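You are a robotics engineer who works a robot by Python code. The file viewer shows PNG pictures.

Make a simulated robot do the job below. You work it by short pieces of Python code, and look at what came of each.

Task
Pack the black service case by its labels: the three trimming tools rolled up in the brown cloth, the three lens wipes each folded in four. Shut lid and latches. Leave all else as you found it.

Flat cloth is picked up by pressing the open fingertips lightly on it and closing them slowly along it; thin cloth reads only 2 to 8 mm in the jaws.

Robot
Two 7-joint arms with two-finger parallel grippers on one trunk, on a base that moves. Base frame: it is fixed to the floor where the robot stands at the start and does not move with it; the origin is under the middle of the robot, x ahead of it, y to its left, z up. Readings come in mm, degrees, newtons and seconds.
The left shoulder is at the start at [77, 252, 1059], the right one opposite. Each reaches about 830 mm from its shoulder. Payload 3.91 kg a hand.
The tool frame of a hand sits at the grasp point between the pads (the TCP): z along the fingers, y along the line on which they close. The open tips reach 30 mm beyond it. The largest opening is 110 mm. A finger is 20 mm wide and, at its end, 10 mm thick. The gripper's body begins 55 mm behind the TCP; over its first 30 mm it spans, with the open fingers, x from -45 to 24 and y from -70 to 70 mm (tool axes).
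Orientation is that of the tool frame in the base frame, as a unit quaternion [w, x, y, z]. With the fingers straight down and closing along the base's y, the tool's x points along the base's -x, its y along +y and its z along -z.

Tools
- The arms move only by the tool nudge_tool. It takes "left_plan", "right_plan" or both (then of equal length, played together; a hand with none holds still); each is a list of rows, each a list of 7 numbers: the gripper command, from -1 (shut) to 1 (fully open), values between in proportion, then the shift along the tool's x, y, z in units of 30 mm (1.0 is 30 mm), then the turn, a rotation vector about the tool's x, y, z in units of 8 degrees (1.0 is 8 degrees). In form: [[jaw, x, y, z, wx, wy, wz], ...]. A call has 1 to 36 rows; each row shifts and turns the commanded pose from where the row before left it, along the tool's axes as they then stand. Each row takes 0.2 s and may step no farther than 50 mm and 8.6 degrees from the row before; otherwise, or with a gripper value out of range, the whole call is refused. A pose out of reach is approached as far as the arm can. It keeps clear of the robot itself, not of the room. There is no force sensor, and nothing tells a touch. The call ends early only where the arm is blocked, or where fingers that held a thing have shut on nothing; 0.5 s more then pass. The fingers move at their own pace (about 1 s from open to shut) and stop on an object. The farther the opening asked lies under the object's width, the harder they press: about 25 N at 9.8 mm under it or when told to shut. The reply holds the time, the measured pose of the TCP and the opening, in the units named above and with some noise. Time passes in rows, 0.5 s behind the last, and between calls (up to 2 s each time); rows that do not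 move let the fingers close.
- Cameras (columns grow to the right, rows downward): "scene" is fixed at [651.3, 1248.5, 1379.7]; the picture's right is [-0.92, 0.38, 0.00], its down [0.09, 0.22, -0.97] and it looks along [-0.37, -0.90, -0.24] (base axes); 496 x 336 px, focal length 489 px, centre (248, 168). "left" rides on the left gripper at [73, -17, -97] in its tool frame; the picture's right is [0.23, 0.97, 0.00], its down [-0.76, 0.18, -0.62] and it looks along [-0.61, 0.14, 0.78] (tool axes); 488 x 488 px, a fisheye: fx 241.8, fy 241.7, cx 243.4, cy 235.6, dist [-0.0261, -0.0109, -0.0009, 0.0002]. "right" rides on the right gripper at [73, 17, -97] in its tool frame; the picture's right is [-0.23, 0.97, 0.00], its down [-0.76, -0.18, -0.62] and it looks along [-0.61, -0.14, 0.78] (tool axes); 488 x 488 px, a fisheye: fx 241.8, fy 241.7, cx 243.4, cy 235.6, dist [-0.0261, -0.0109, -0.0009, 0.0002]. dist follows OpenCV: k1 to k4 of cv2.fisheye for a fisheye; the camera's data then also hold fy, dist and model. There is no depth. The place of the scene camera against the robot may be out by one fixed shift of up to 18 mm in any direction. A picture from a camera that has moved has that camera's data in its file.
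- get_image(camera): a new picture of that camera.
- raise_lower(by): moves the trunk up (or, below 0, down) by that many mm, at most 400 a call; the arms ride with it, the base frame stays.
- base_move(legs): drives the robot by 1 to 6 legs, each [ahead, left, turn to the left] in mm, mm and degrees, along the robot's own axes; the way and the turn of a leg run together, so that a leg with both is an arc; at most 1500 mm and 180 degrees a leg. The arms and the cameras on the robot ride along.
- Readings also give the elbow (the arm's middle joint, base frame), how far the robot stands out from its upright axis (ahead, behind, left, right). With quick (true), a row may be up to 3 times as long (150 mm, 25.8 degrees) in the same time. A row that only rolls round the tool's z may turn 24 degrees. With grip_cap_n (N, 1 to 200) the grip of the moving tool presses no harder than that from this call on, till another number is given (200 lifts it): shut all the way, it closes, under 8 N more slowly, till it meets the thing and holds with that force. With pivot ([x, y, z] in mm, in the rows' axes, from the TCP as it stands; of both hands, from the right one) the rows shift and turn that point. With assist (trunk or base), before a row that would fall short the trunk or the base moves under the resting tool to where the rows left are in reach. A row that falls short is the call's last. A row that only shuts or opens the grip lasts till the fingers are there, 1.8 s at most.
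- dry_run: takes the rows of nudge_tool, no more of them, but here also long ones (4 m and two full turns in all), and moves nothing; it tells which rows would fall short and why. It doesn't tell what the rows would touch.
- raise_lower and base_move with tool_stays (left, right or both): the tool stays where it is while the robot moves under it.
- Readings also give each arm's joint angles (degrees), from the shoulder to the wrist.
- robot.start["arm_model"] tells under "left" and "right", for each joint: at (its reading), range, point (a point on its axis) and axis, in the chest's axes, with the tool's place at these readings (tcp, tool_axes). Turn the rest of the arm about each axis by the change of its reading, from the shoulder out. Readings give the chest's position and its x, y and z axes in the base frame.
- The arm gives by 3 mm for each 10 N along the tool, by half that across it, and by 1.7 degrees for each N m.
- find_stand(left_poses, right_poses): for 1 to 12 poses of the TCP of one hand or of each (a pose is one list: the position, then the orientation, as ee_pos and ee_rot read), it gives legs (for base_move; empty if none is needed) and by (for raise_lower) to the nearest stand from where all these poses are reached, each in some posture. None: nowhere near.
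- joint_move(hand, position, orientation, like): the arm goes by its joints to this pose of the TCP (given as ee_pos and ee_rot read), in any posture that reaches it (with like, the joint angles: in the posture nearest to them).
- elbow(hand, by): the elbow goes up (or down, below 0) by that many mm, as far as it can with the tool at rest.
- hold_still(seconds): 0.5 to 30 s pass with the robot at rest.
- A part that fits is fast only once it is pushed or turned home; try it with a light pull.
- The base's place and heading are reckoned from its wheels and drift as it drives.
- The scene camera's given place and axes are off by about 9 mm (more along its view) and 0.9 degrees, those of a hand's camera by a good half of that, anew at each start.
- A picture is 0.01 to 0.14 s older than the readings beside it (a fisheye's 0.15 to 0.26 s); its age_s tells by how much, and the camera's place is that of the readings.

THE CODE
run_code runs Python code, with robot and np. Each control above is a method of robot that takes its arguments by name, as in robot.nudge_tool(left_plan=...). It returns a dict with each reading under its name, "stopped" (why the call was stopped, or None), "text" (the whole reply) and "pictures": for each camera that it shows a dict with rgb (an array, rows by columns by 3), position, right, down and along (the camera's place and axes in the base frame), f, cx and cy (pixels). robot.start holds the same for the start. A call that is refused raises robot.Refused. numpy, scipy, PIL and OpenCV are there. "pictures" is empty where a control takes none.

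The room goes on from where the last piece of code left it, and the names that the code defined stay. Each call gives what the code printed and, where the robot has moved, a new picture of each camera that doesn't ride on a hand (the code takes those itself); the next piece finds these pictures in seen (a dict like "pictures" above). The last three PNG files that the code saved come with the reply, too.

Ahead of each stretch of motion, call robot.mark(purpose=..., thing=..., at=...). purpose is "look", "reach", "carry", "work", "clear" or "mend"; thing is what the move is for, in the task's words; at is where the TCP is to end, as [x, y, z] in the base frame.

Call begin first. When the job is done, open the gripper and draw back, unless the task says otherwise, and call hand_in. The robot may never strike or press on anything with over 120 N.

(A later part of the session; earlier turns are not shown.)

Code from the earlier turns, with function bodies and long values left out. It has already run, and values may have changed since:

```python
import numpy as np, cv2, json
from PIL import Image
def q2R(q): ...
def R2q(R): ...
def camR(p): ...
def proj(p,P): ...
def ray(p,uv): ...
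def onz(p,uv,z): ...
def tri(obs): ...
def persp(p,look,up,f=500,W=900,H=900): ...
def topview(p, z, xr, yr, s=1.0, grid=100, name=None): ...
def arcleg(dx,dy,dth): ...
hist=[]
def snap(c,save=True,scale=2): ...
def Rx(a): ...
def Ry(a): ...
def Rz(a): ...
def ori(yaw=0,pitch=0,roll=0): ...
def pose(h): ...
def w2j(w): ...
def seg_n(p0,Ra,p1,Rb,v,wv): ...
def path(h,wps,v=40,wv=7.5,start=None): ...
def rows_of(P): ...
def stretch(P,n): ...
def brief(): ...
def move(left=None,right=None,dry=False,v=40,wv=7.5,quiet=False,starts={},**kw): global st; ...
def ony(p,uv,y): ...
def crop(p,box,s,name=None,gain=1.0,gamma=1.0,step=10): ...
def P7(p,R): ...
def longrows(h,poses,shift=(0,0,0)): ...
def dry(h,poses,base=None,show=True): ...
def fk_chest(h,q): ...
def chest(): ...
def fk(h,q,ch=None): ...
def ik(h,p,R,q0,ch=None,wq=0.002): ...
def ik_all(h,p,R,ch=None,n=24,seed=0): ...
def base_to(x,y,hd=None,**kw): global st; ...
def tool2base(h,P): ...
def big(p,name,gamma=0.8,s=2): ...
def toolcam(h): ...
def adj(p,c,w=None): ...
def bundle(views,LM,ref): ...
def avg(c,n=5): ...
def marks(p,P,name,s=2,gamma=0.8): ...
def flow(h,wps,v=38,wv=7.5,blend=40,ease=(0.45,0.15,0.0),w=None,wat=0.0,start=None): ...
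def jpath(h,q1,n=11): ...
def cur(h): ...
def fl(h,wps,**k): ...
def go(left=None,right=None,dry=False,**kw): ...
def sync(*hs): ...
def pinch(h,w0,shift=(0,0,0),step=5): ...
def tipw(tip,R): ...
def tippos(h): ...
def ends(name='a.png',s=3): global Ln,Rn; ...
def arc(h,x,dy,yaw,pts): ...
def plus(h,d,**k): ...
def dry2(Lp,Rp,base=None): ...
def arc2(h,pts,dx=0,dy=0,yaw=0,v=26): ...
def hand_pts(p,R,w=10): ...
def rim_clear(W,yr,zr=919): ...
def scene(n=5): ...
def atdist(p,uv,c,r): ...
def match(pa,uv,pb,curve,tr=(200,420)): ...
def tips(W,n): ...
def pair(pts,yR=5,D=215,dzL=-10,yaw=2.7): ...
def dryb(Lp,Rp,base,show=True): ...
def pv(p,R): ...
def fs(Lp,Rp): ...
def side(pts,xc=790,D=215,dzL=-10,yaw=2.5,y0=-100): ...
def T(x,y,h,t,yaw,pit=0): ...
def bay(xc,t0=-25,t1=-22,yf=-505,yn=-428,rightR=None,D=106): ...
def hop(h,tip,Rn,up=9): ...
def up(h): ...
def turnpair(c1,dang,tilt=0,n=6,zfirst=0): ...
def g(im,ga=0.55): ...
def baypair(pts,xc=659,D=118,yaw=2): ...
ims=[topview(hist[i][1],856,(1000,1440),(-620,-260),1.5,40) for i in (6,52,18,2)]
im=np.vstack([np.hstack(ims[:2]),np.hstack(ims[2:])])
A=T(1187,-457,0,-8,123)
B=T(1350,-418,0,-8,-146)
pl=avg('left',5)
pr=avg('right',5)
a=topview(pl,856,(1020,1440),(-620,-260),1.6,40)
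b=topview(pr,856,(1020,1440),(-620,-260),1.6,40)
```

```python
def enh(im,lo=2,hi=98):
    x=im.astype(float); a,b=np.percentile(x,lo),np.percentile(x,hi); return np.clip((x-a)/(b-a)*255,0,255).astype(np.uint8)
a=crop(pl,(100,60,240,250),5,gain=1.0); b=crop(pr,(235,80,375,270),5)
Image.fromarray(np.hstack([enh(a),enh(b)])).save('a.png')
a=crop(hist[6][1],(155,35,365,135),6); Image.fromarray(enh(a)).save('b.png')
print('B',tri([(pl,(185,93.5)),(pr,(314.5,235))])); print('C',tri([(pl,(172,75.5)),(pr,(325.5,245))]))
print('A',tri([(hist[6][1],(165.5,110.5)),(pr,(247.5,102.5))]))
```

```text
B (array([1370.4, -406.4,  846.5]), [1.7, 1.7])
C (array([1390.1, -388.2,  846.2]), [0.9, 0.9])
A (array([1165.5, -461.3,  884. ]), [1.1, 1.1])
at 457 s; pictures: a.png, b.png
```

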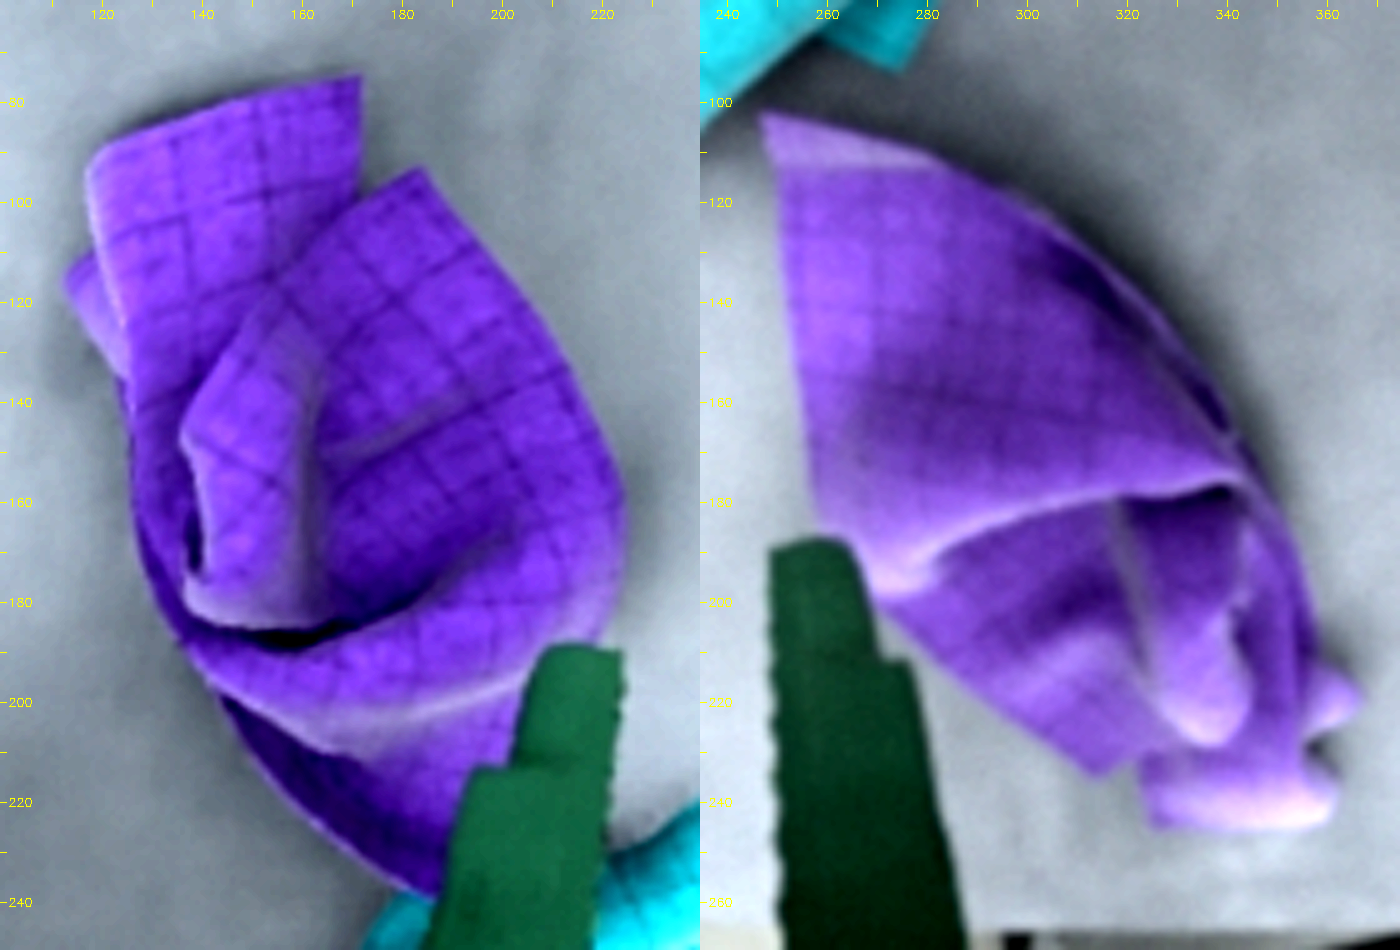

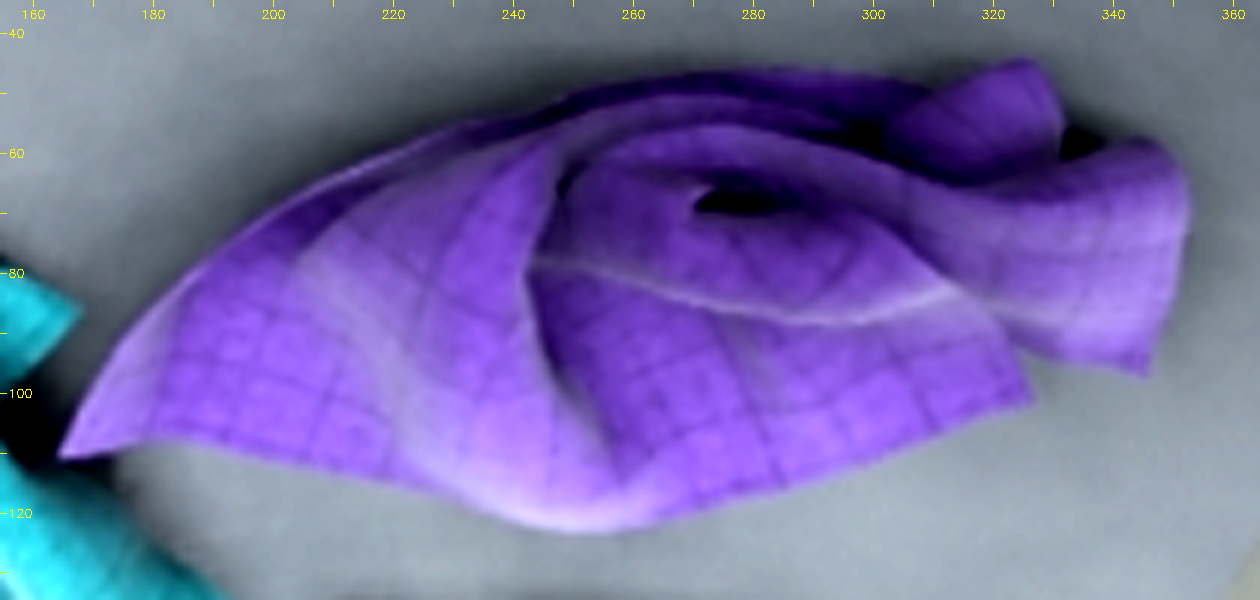

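```python
h6=hist[6][1]
print('B',tri([(pl,(185,93.5)),(h6,(326.5,101.5))]),'C',tri([(pl,(172,75.5)),(h6,(346,97))]))
print('k1',tri([(h6,(181,108)),(pr,(250.5,113))])); print('k2',tri([(h6,(186,80)),(pr,(283,112))]))
AB6=[(165,110.5),(181,108),(228,117),(250,123),(270,120),(300,111),(326,101)]
for uv in [(249,108),(250.5,115),(252,130),(254,150),(256,170),(280,207),(300,222)]: print('AB',uv,match(pr,uv,h6,AB6,tr=(200,420)))
AD6=[(165,110.5),(174,94),(188,79),(206,66),(232,55),(255,48)]
for uv in [(265,107),(283,112),(300,121),(315,131),(330,149)]: print('AD',uv,match(pr,uv,h6,AD6,tr=(200,420)))
for uv in [(185,93.5),(195,105),(205,118),(213,133),(220,148),(224,162)]: print('ABl',uv,onz(pl,uv,848).round(0), match(pl,uv,h6,AB6))
print('teal c',tri([(h6,(168,86)),(pr,(275,93.5))]))
```

```text
B (array([1368.8, -410.1,  845.6]), [2.4, 2.4]) C (array([1388.9, -390.7,  847.9]), [2.0, 2.0])
k1 (array([1181.1, -466.1,  866.3]), [0.1, 0.1])
k2 (array([1183.9, -429.6,  853. ]), [3.2, 3.2])
AB (249, 108) (array([1174., -466.,  870.]), np.float64(0.1))
AB (250.5, 115) (array([1184., -467.,  866.]), np.float64(0.2))
AB (252, 130) (array([1202., -468.,  865.]), np.float64(0.3))
AB (254, 150) (array([1228., -472.,  862.]), np.float64(0.0))
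AB (256, 170) (array([1256., -475.,  859.]), np.float64(0.1))
AB (280, 207) (array([1291., -443.,  892.]), np.float64(0.1))
AB (300, 222) (array([1282., -416.,  933.]), np.float64(0.1))
AD (265, 107) (array([1172., -443.,  894.]), np.float64(0.1))
AD (283, 112) (array([1179., -427.,  892.]), np.float64(0.1))
AD (300, 121) (array([1189., -411.,  894.]), np.float64(0.1))
AD (315, 131) (array([1198., -397.,  902.]), np.float64(0.1))
AD (330, 149) (array([1238., -381.,  842.]), np.float64(0.1))
ABl (185, 93.5) [1371. -408.  848.] (array([1370., -408.,  843.]), np.float64(3.5))
ABl (195, 105) [1358. -422.  848.] (array([1358., -423.,  844.]), np.float64(0.1))
ABl (205, 118) [1344. -437.  848.] (array([1344., -438.,  845.]), np.float64(0.1))
ABl (213, 133) [1327. -451.  848.] (array([1327., -451.,  849.]), np.float64(0.4))
ABl (220, 148) [1309. -464.  848.] (array([1310., -463.,  851.]), np.float64(0.4))
ABl (224, 162) [1291. -474.  848.] (array([1293., -472.,  853.]), np.float64(0.3))
teal c (array([1161.3, -435.3,  862.2]), [1.3, 1.3])
at 457 s; pictures: none, as the robot has not moved
```

```python
L=fl('left',[T(1352,-421,42,-5,-134)],v=30,w=28); R=fl('right',[T(1186,-450,62,-5,127)],v=30,w=54)
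r=go(L,R,dry=True)
dryb([T(1352,-421,0,-5,-134),T(1365,-300,290,-5,-170),T(1365,-110,245,-5,-180),T(1365,-400,6,0,-180)],[T(1186,-450,2,-5,127),T(1190,-300,290,-5,135),T(1190,-110,245,-5,135),T(1190,-400,6,0,135)],(1271,241,-90.1))
if 'every row' in r['text']:
    robot.mark(purpose='reach',thing='purple lens wipe',at=[1270,-435,880])
    go(L,R)
    pl2=avg('left',5); pr2=avg('right',5); big(pl2,'l.png'); big(pr2,'r.png')
```

```text
9 rows; every row is in reach
(1271, 241, -90.1) left hand would fall short: row 3 (row 3: the arm would meet the robot's body; short by 18.0 mm and 1.0 degrees
left 9 rows; err [-1.   0.7  0. ] ang 0.2
right 9 rows; err [-0.4 -0.   0.2] ang 0.1
left [1351.  -417.7  919.9] z [0.0, -0.09, -1.0] y [-0.7, -0.72, 0.06] w 28.0 J [133.0, 10.7, -101.3, 57.6, 100.0, -84.5, -88.0] elb [1550.9, -166.0, 1114.0]
right [1185.6 -447.4  940.1] z [0.0, -0.09, -1.0] y [-0.6, 0.8, -0.07] w 54.1 J [129.8, 2.9, -91.5, 39.7, 92.5, -90.8, -90.5] elb [1027.2, -167.9, 1100.1]
t 459.1 stopped None chest [1267.5, 179.6, 1069.3] {"left joints allow a turn about the tool's z of": [80.0, -260.0], "right joints allow a turn about the tool's z of": [260.0, -80.0]}
at 459 s; pictures: scene, l.png, r.png
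```

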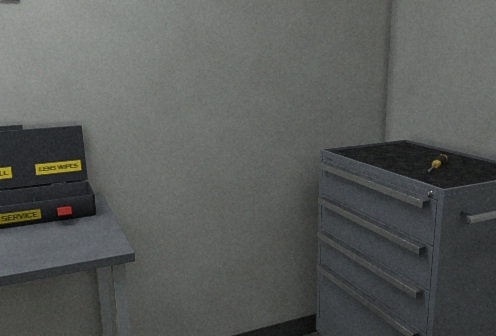

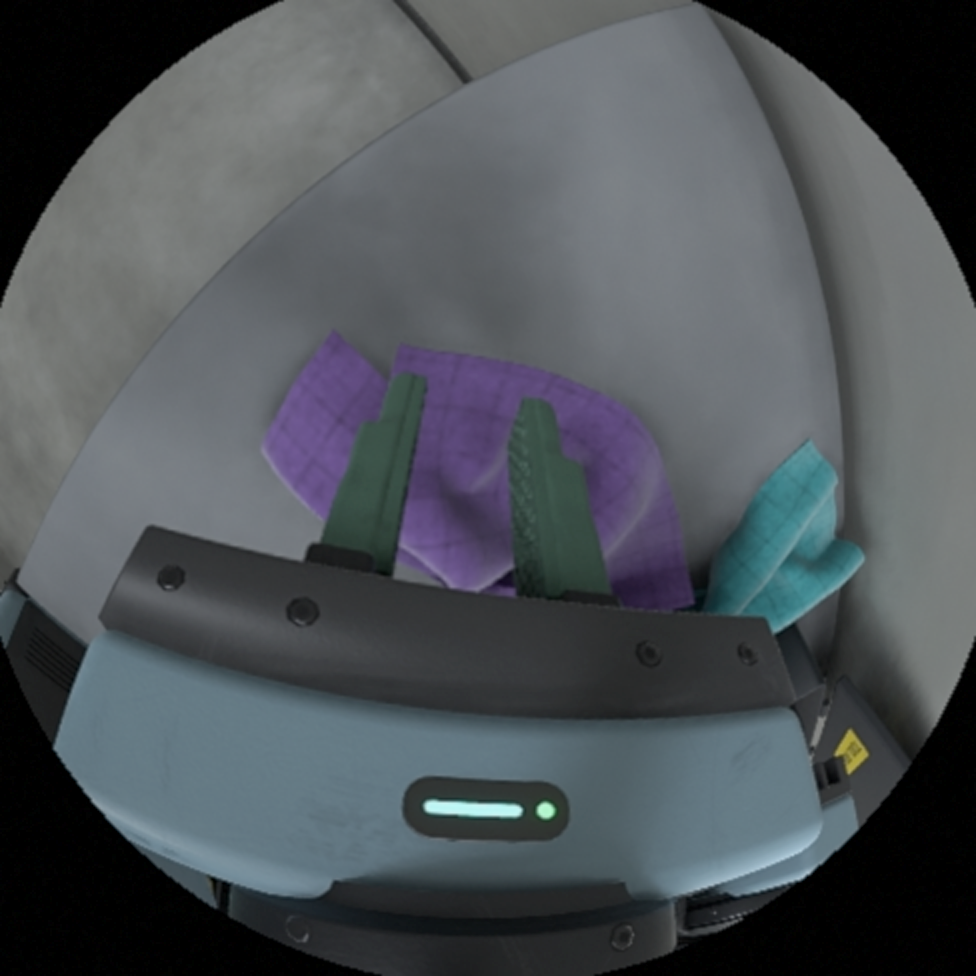

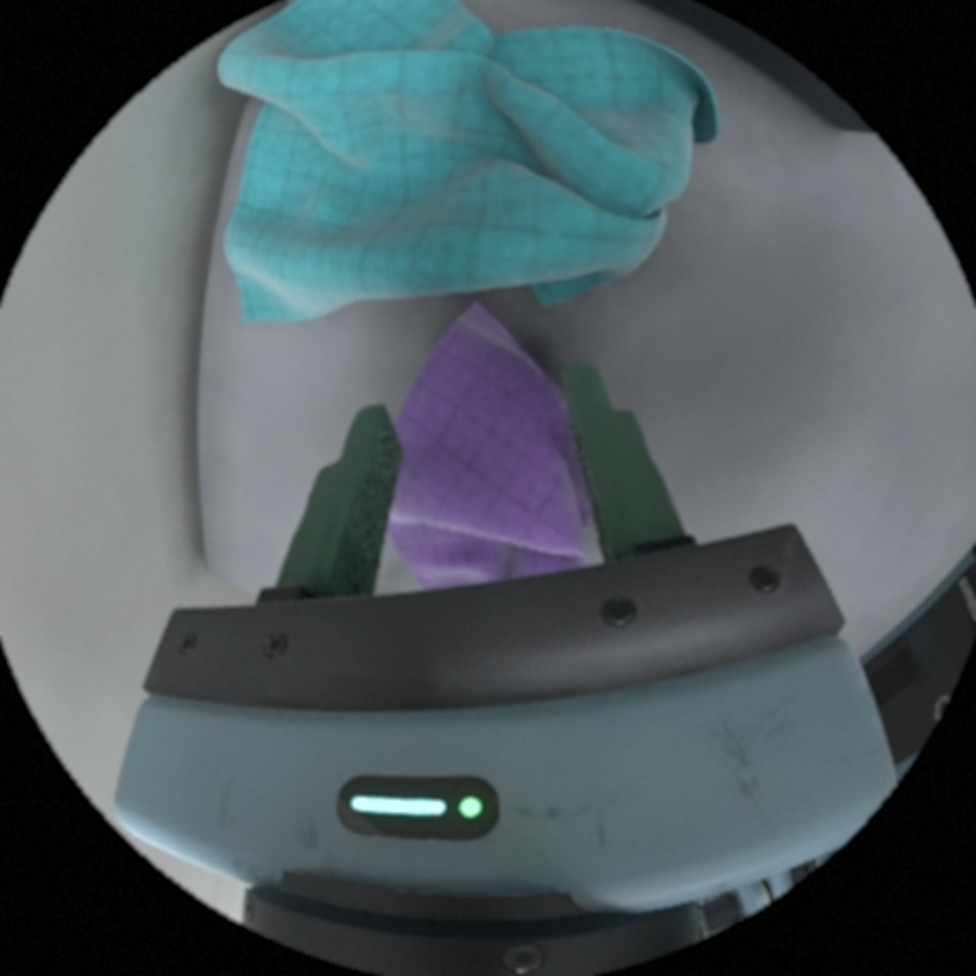

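```python
def foot(p,pose_,w,box,s,zs=(0,),name=None,e=True):
    im=crop(p,box,s); im=enh(im,1,99) if e else im; im=np.ascontiguousarray(im); q,Rm=pose_
    for dz in zs:
        for sg in (-1,1):
            P=np.array([q+Rm@np.array([x,sg*y,30-dz]) for x,y in ((-10,w/2),(10,w/2),(10,w/2+10),(-10,w/2+10))])
            uv=((proj(p,P)-box[:2]+0.5)*s).astype(np.int32); cv2.polylines(im,[uv],True,(255,255,0) if dz==0 else (255,60,0),1)
    if name: Image.fromarray(im).save(name)
    return im
print('A',tri([(pr2,(238.5,151)),(pr,(247.5,102.5)),(h6,(165.5,110.5))]), tri([(pr2,(238.5,151)),(pr,(247.5,102.5))]))
print('B',onz(pl2,(199,172),848).round(1),tri([(pl2,(199,172)),(pl,(185,93.5))]))
print('tc',tri([(pr2,(272.5,153.5)),(pr,(275,93.5))]))
a=foot(pl2,T(1353,-420,0,-5,-134),26,(150,130,300,260),5); b=foot(pr2,T(1183,-450,3,-5,127),50,(170,110,320,240),5,zs=(0,35))
Image.fromarray(np.hstack([a,b])).save('a.png')
```

```text
A (array([1164.7, -463.5,  880.1]), [1.2, 2.0, 1.2]) (array([1166.7, -464.5,  873.5]), [1.0, 1.0])
B [1369.9 -404.3  848. ] (array([1372.2, -407.4,  858.2]), [0.3, 0.3])
tc (array([1163.2, -438.1,  849. ]), [0.4, 0.4])
at 459 s; pictures: a.png
```

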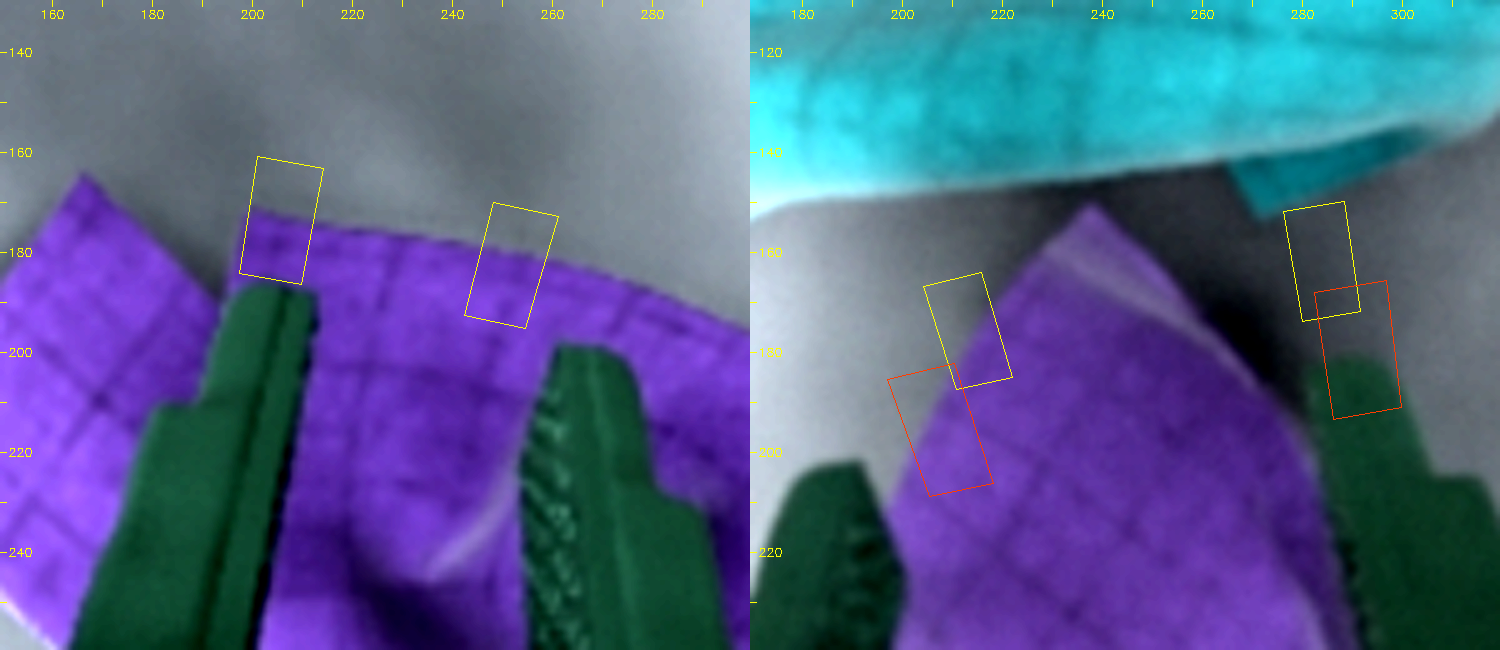

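```python
robot.mark(purpose='reach',thing='purple lens wipe',at=[1270,-432,877])
L=fl('left',[T(1351,-418.5,-1.5,-2,-136)],v=16,w=27); R=fl('right',[T(1186,-451,-0.5,-2,127)],v=16,w=50)
go(L,R,quiet=True)
go(pinch('left',27,step=3.4),pinch('right',50,step=6.3),quiet=True)
robot.mark(purpose='carry',thing='purple lens wipe',at=[1270,-425,930])
go(fl('left',[T(1352,-416,55,-5,-142)],v=20),fl('right',[T(1186,-444,55,-5,128)],v=20))
pl2=avg('left',3); pr2=avg('right',3); big(pl2,'l.png'); big(pr2,'r.png')
```

```text
left 7 rows; err [-0.9  0.9  3.3] ang 0.1
right 7 rows; err [-0.8  1.   1.1] ang 0.4
left 10 rows; err [-0.8  0.4  3. ] ang 0.3
right 10 rows; err [-0.6  0.4  0.6] ang 0.3
left 6 rows; err [-1.2  0.6  0.3] ang 0.2
right 6 rows; err [-0.8 -0.3 -0.5] ang 0.3
left [1350.8 -412.8  933.2] z [-0.0, -0.09, -1.0] y [-0.79, -0.62, 0.06] w 0.0 J [133.9, 11.5, -100.3, 59.4, 100.0, -85.5, -94.7] elb [1555.8, -165.3, 1121.1]
right [1185.2 -441.7  932.4] z [-0.0, -0.09, -1.0] y [-0.62, 0.78, -0.07] w 1.9 J [129.2, 4.6, -92.1, 43.5, 92.6, -90.1, -89.5] elb [1016.9, -167.9, 1098.1]
t 476.8 stopped None chest [1267.4, 179.8, 1070.3] {"left joints allow a turn about the tool's z of": [70.0, -270.0], "right joints allow a turn about the tool's z of": [260.0, -80.0]}
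at 477 s; pictures: scene, l.png, r.png
```

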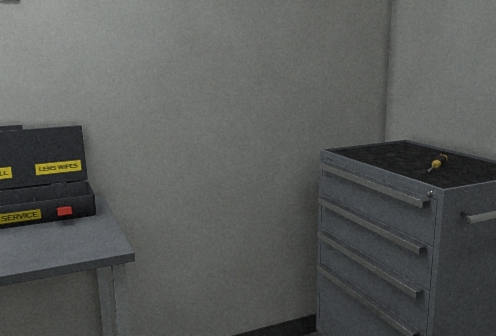

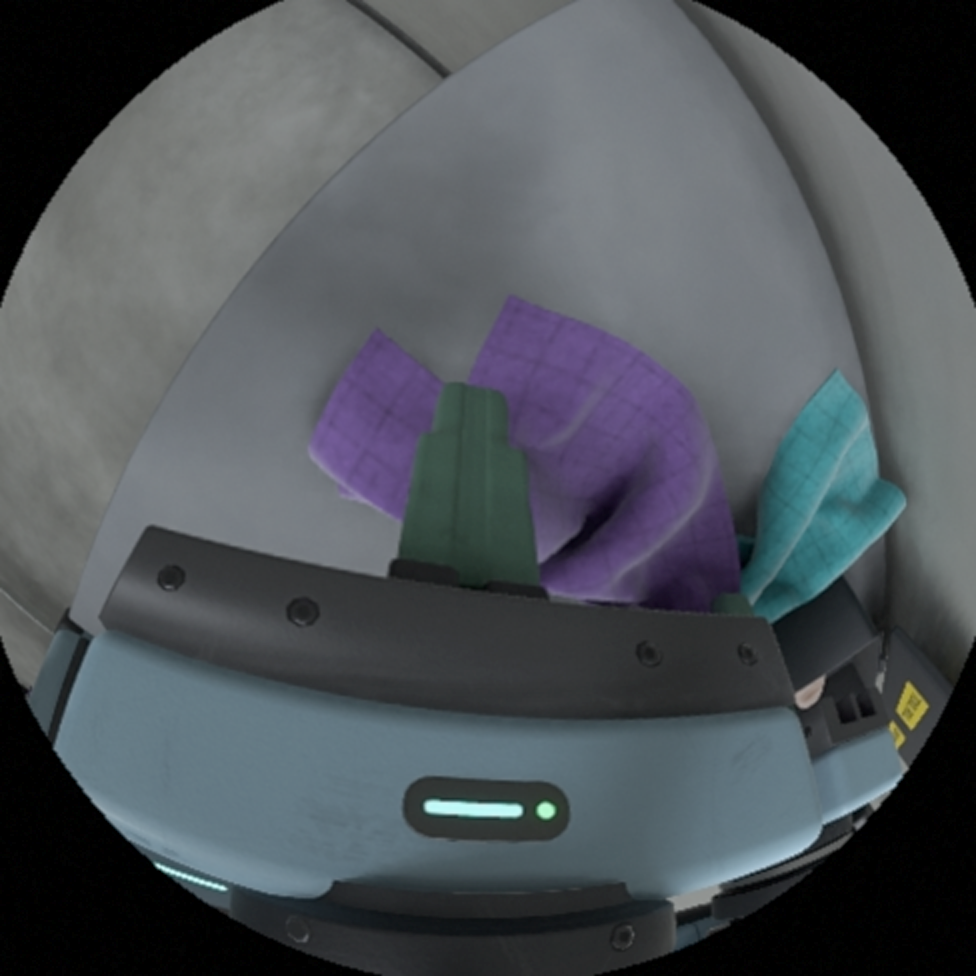

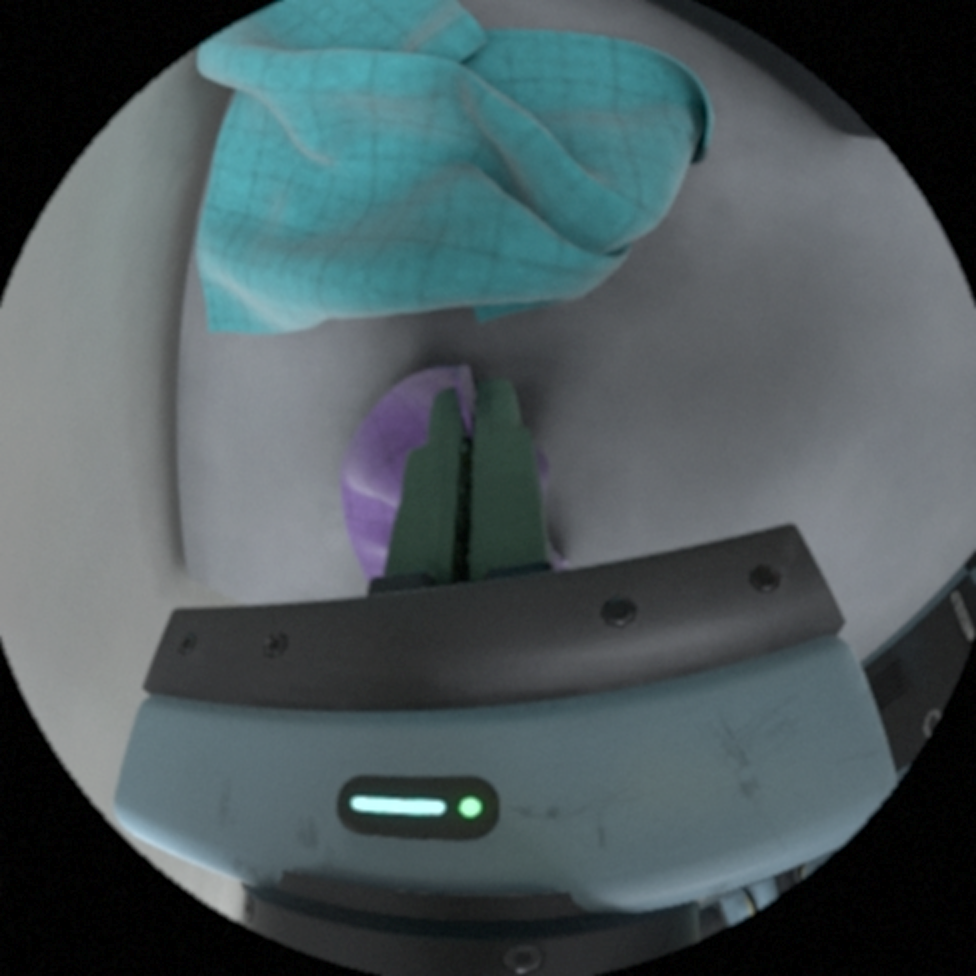

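```python
pl2=avg('left',5)
for uv in [(255.5,147.5),(280,156),(300,165),(320,178),(345,197),(234,190),(189,164.5),(220,191)]: print(uv,onz(pl2,uv,850).round(0))
t=topview(pl2,850,(1270,1410),(-490,-350),5,20); Image.fromarray(enh(t)).save('a.png')
```

```text
(255.5, 147.5) [1356. -445.  850.]
(280, 156) [1338. -457.  850.]
(300, 165) [1322. -465.  850.]
(320, 178) [1301. -474.  850.]
(345, 197) [1269. -484.  850.]
(234, 190) [1339. -409.  850.]
(189, 164.5) [1380. -397.  850.]
(220, 191) [1346. -400.  850.]
at 477 s; pictures: a.png
```

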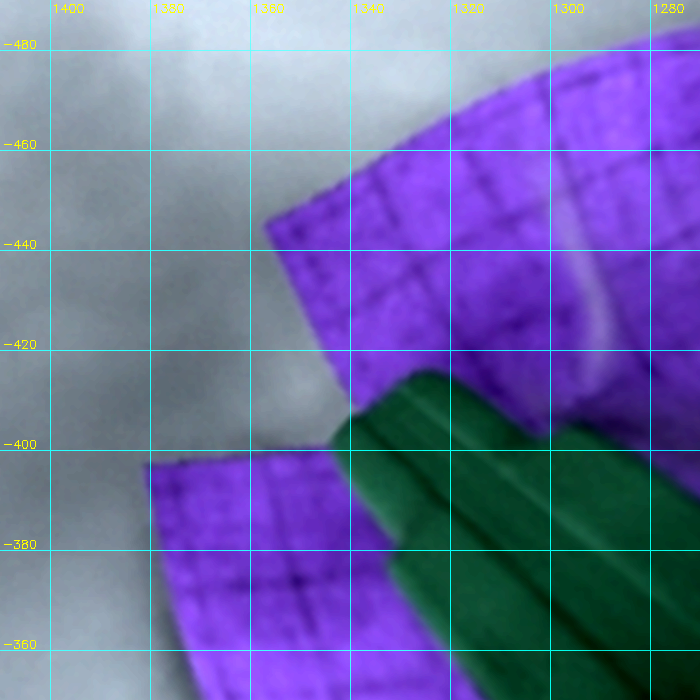

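```python
Rr=Ry(-14)@cur('right')[1]; print(Rr[:,2])
tR=cur('right')[0]+30*cur('right')[1][:,2]
if Rr[0,2]<0: Rr=Ry(14)@cur('right')[1]
L=fl('left',[T(1330,-449,22,0,-148),T(1328.5,-451.5,-1.5,0,-148)],v=14,blend=12,w=35); R=fl('right',[tipw(tR,Rr)],wv=4)
R=R+[dict(R[-1])]*(len(L)-len(R))
r=go(L,R,dry=True)
if 'every row' in r['text']:
    robot.mark(purpose='mend',thing='purple lens wipe',at=[1328,-451,877])
    go(L,R,quiet=True)
    p=avg('left',3); big(p,'l0.png')
    go(pinch('left',35,step=4.4))
    p=avg('left',3); big(p,'l.png')
```

```text
[ 0.2 -0.1 -1. ]
8 rows; every row is in reach
left 8 rows; err [-0.6  1.1  4. ] ang 0.1
right 8 rows; err [-0.9  0.2  0.2] ang 0.2
left 10 rows; err [-0.5  0.9  3.8] ang 0.5
left [1328.  -450.6  880.3] z [0.0, -0.01, -1.0] y [-0.85, -0.53, 0.0] w 2.4 J [125.4, -7.6, -100.7, 20.3, 101.2, -88.5, -120.6] elb [1445.0, -164.1, 1069.9]
right [1178.  -441.4  932.1] z [0.24, -0.09, -0.97] y [-0.58, 0.78, -0.22] w 1.9 J [127.1, 13.2, -88.1, 51.5, 99.4, -82.5, -89.4] elb [966.8, -165.9, 1087.0]
t 481.9 stopped None chest [1267.8, 180.3, 1069.5] {"left joints allow a turn about the tool's z of": [50.0, -290.0]}
at 482 s; pictures: scene, l0.png, l.png
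```

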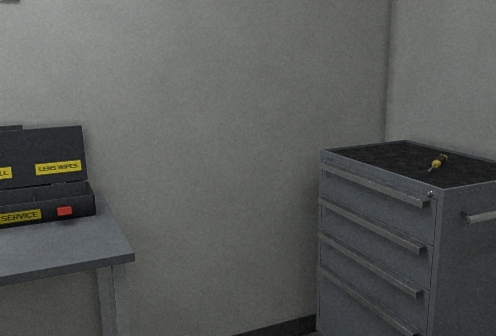

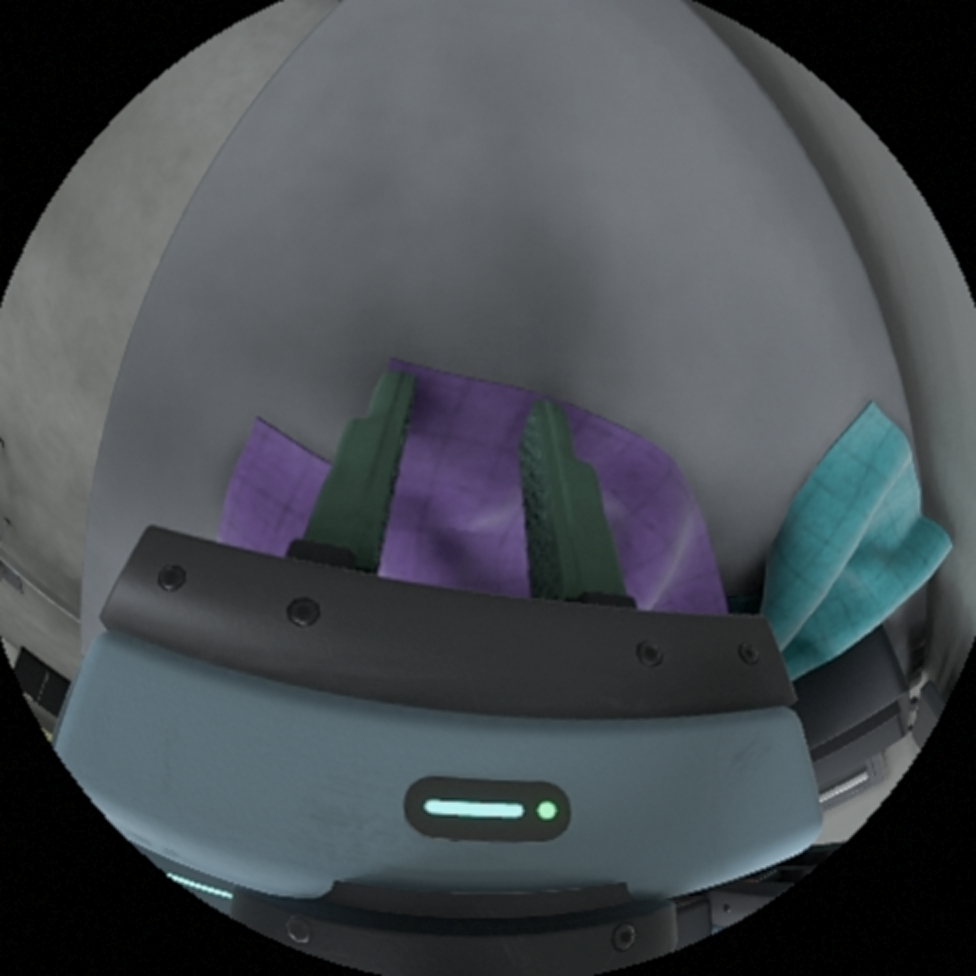

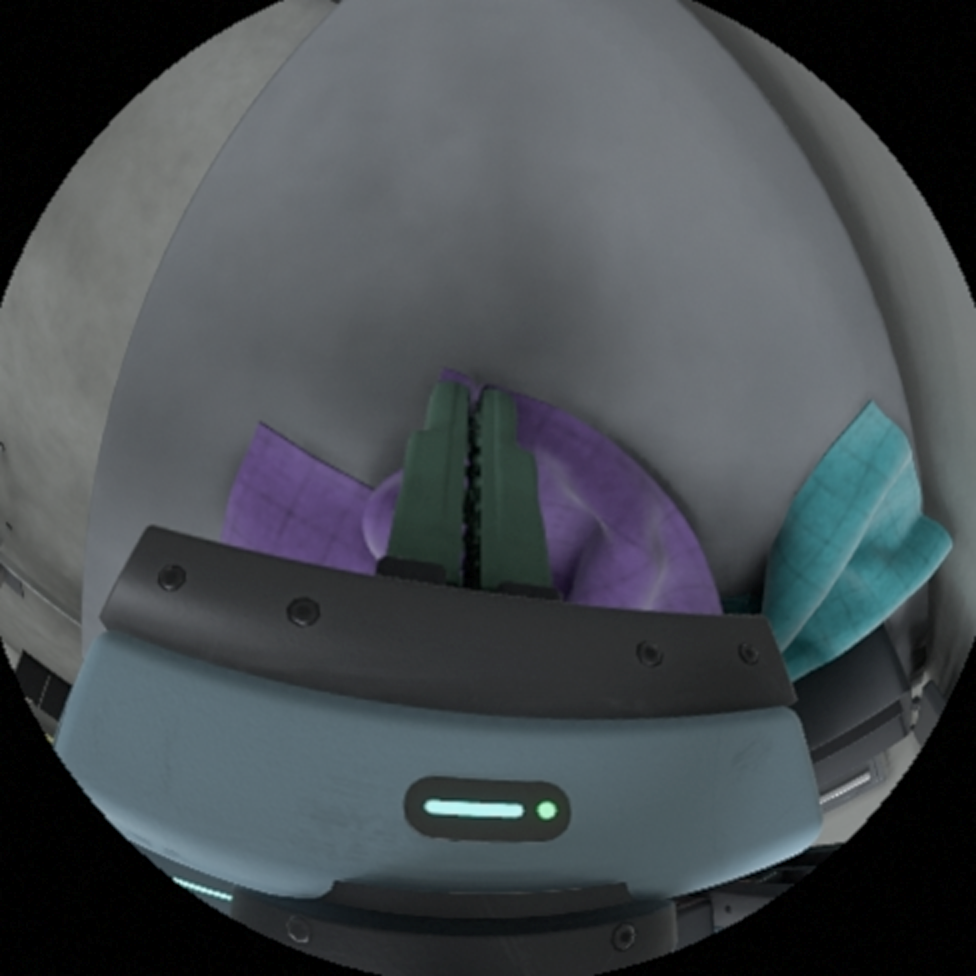

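```python
def TR(x,y,h,t,yaw,ly=0): return tipw([x,y,848+h],Rx(t)@Ry(ly)@ori(yaw))
print(TR(0,0,0,-5,128,-14)[1][:,2])
Lw=[TR(1350,-425,130,-3,-160),TR(1367,-330,285,-3,-175),TR(1368,-150,285,0,-178)]
Rw=[TR(1190,-425,140,-4,132,-10),TR(1197,-330,285,-3,138,-5),TR(1197,-150,285,0,140,-5)]
L=fl('left',Lw,v=30,blend=60); R=fl('right',Rw,v=30,blend=60)
r=go(L,R,dry=True)
if 'every row' in r['text']:
    robot.mark(purpose='carry',thing='purple lens wipe',at=[1283,-150,1163])
    go(L,R)
    pl2=avg('left',4); pr2=avg('right',4); big(pl2,'l.png'); big(pr2,'r.png')
```

```text
[ 0.2 -0.1 -1. ]
19 rows; every row is in reach
left 19 rows; err [-0.1  1.4  0.3] ang 0.4
right 19 rows; err [-1.1  0.5 -1.4] ang 0.2
left [1367.9 -148.6 1163.3] z [-0.0, -0.01, -1.0] y [-1.0, -0.04, 0.0] w 2.4 J [160.4, 28.6, -82.9, 101.3, 128.8, -105.8, -97.2] elb [1651.1, -79.0, 1250.0]
right [1193.3 -149.5 1161.5] z [0.09, -0.0, -1.0] y [-0.76, 0.64, -0.07] w 1.9 J [153.3, 25.3, -74.5, 100.1, 125.1, -105.6, -54.6] elb [897.9, -100.1, 1226.9]
t 485.9 stopped None chest [1267.4, 179.8, 1069.7] {"left joints allow a turn about the tool's z of": [80.0, -160.0], "right joints allow a turn about the tool's z of": [230.0, -120.0]}
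at 488 s; pictures: scene, l.png, r.png
```

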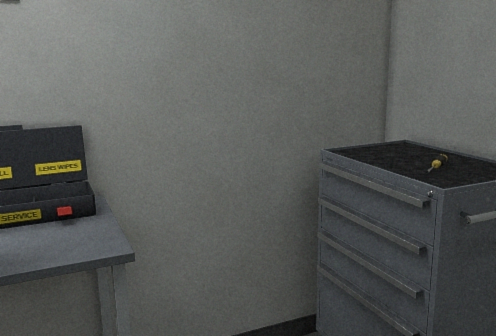

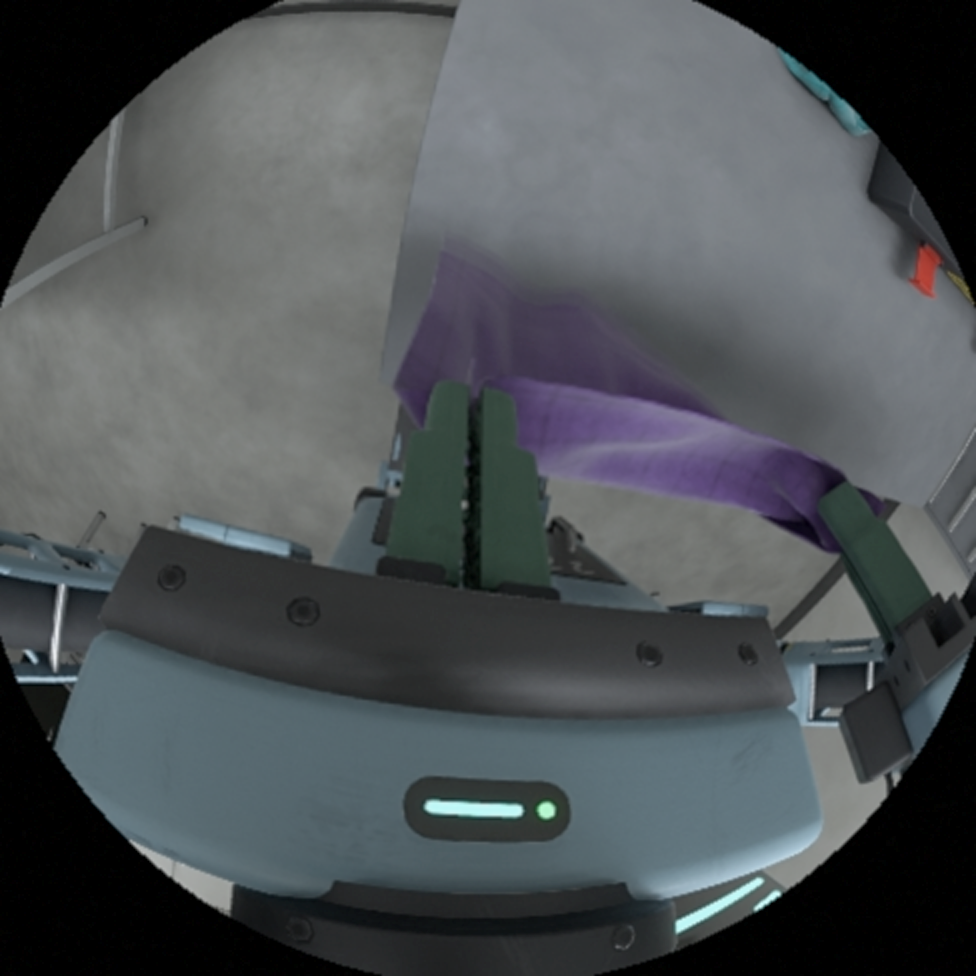

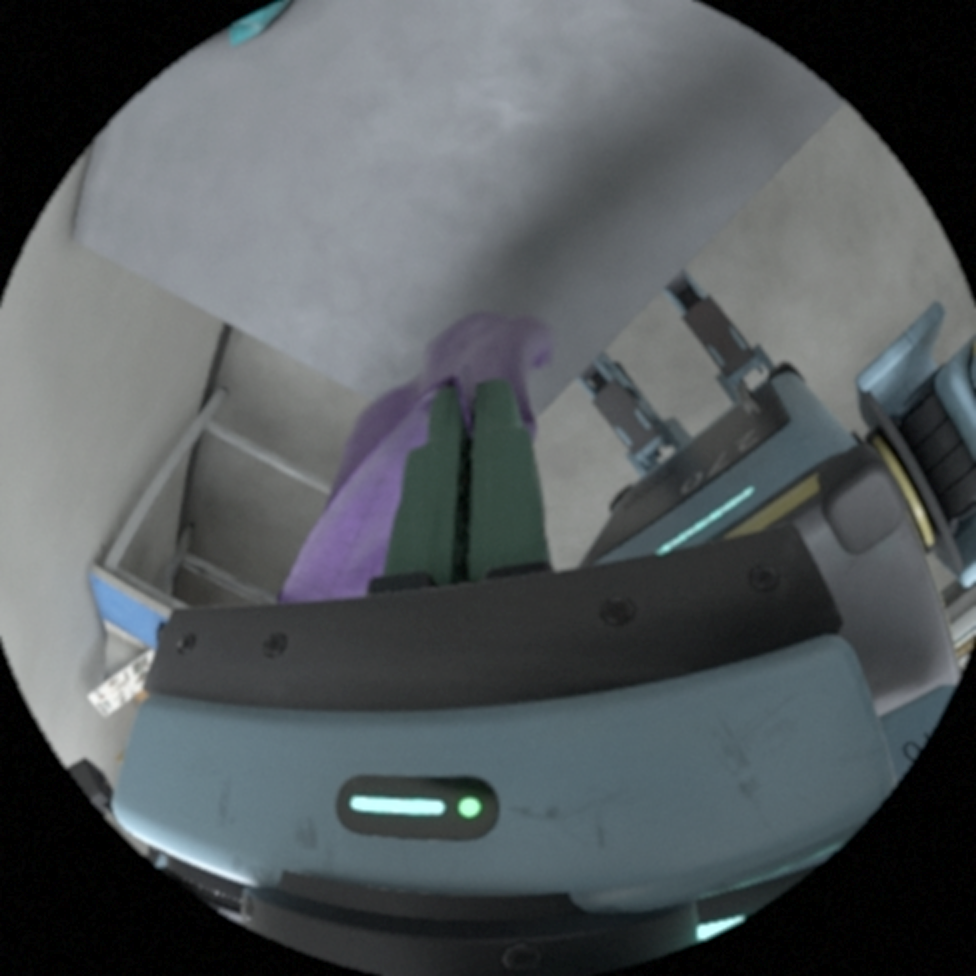

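```python
pl2=avg('left',3); pr2=avg('right',3)
a=enh(crop(pl2,(170,110,460,300),4),1,99); b=enh(crop(pr2,(120,130,310,320),4),1,99)
Image.fromarray(a).save('a.png'); Image.fromarray(b).save('b.png')
```

```text
at 489 s; pictures: a.png, b.png
```

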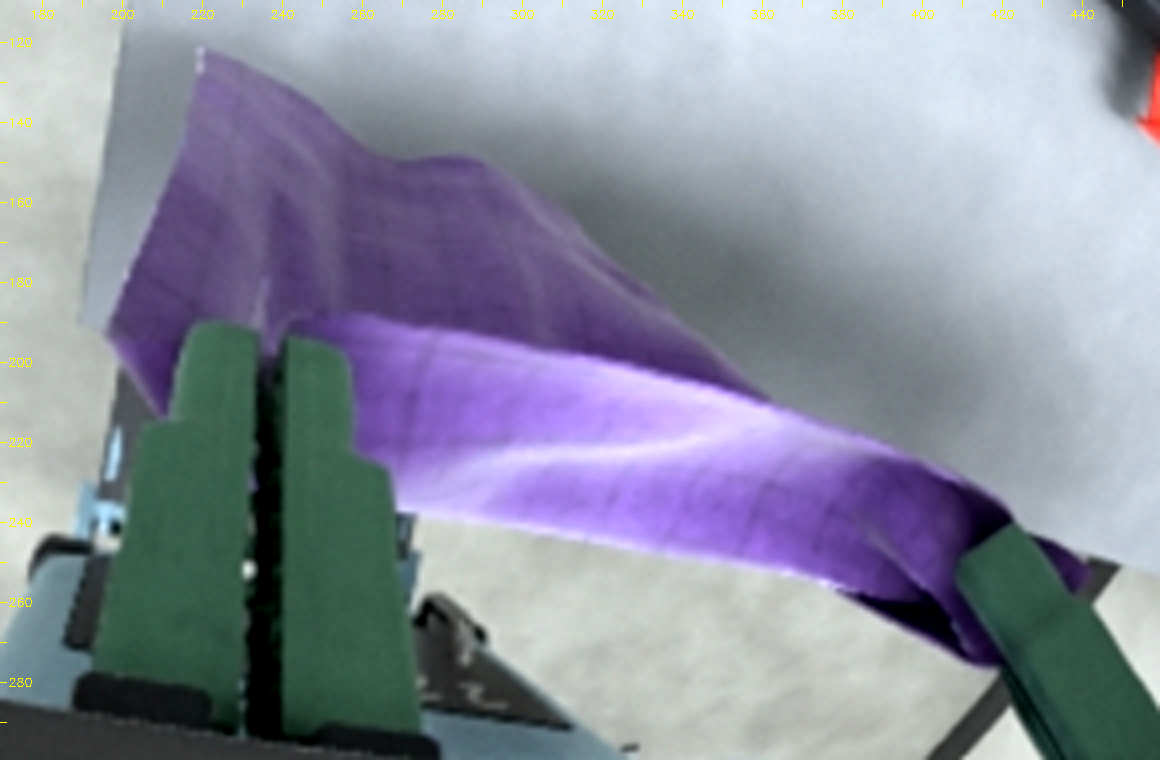

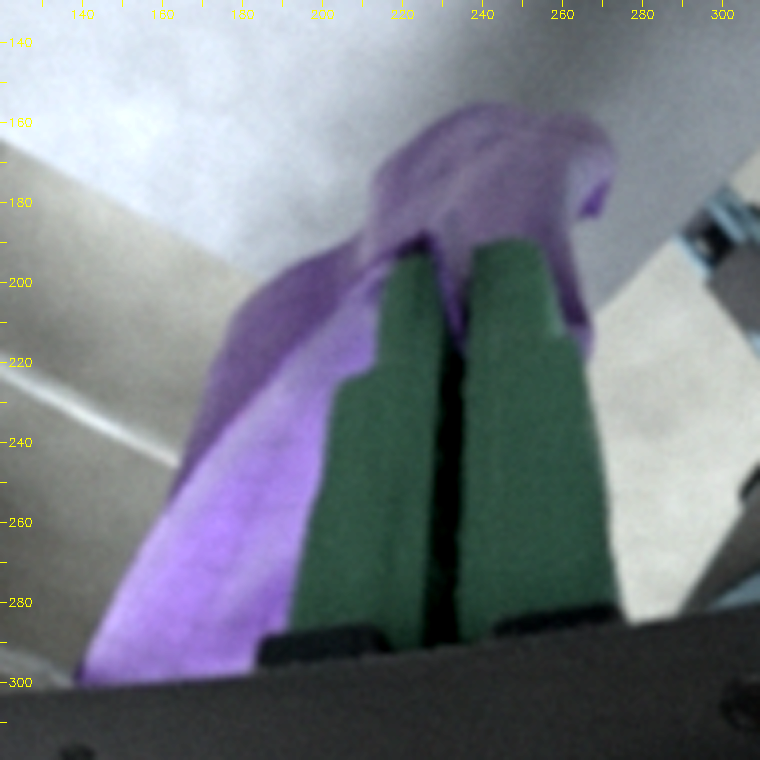

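```python
pts=[(-160,232),(-290,112),(-395,26),(-432,9)]
Lw=[TR(1368,y,h,0,-178) for y,h in pts]; Rw=[TR(1197,y,h+2,0,140,-5) for y,h in pts]
L=fl('left',Lw,v=22,blend=30); R=fl('right',Rw,v=22,blend=30)
r=go(L,R,dry=True)
if 'every row' in r['text']:
    robot.mark(purpose='work',thing='purple lens wipe',at=[1283,-432,887])
    go(L,R)
    pl2=avg('left',4); pr2=avg('right',4); big(pl2,'l.png'); big(pr2,'r.png')
```

```text
21 rows; every row is in reach
left 21 rows; err [-1.   0.6  0.5] ang 0.3
right 21 rows; err [-0.3 -0.4 -0.3] ang 0.2
left [1367.  -431.4  887.5] z [-0.0, -0.0, -1.0] y [-1.0, -0.03, 0.0] w 2.4 J [127.2, 8.0, -97.7, 46.6, 98.2, -87.9, -139.9] elb [1534.9, -170.8, 1082.9]
right [1194.1 -432.4  888.6] z [0.09, 0.0, -1.0] y [-0.76, 0.64, -0.06] w 1.9 J [124.5, 4.9, -90.8, 42.4, 95.9, -88.2, -102.7] elb [1015.0, -169.9, 1071.1]
t 494.1 stopped None chest [1267.5, 179.8, 1069.9] {"left joints allow a turn about the tool's z of": [30.0, -310.0], "right joints allow a turn about the tool's z of": [270.0, -70.0]}
at 494 s; pictures: scene, l.png, r.png
```

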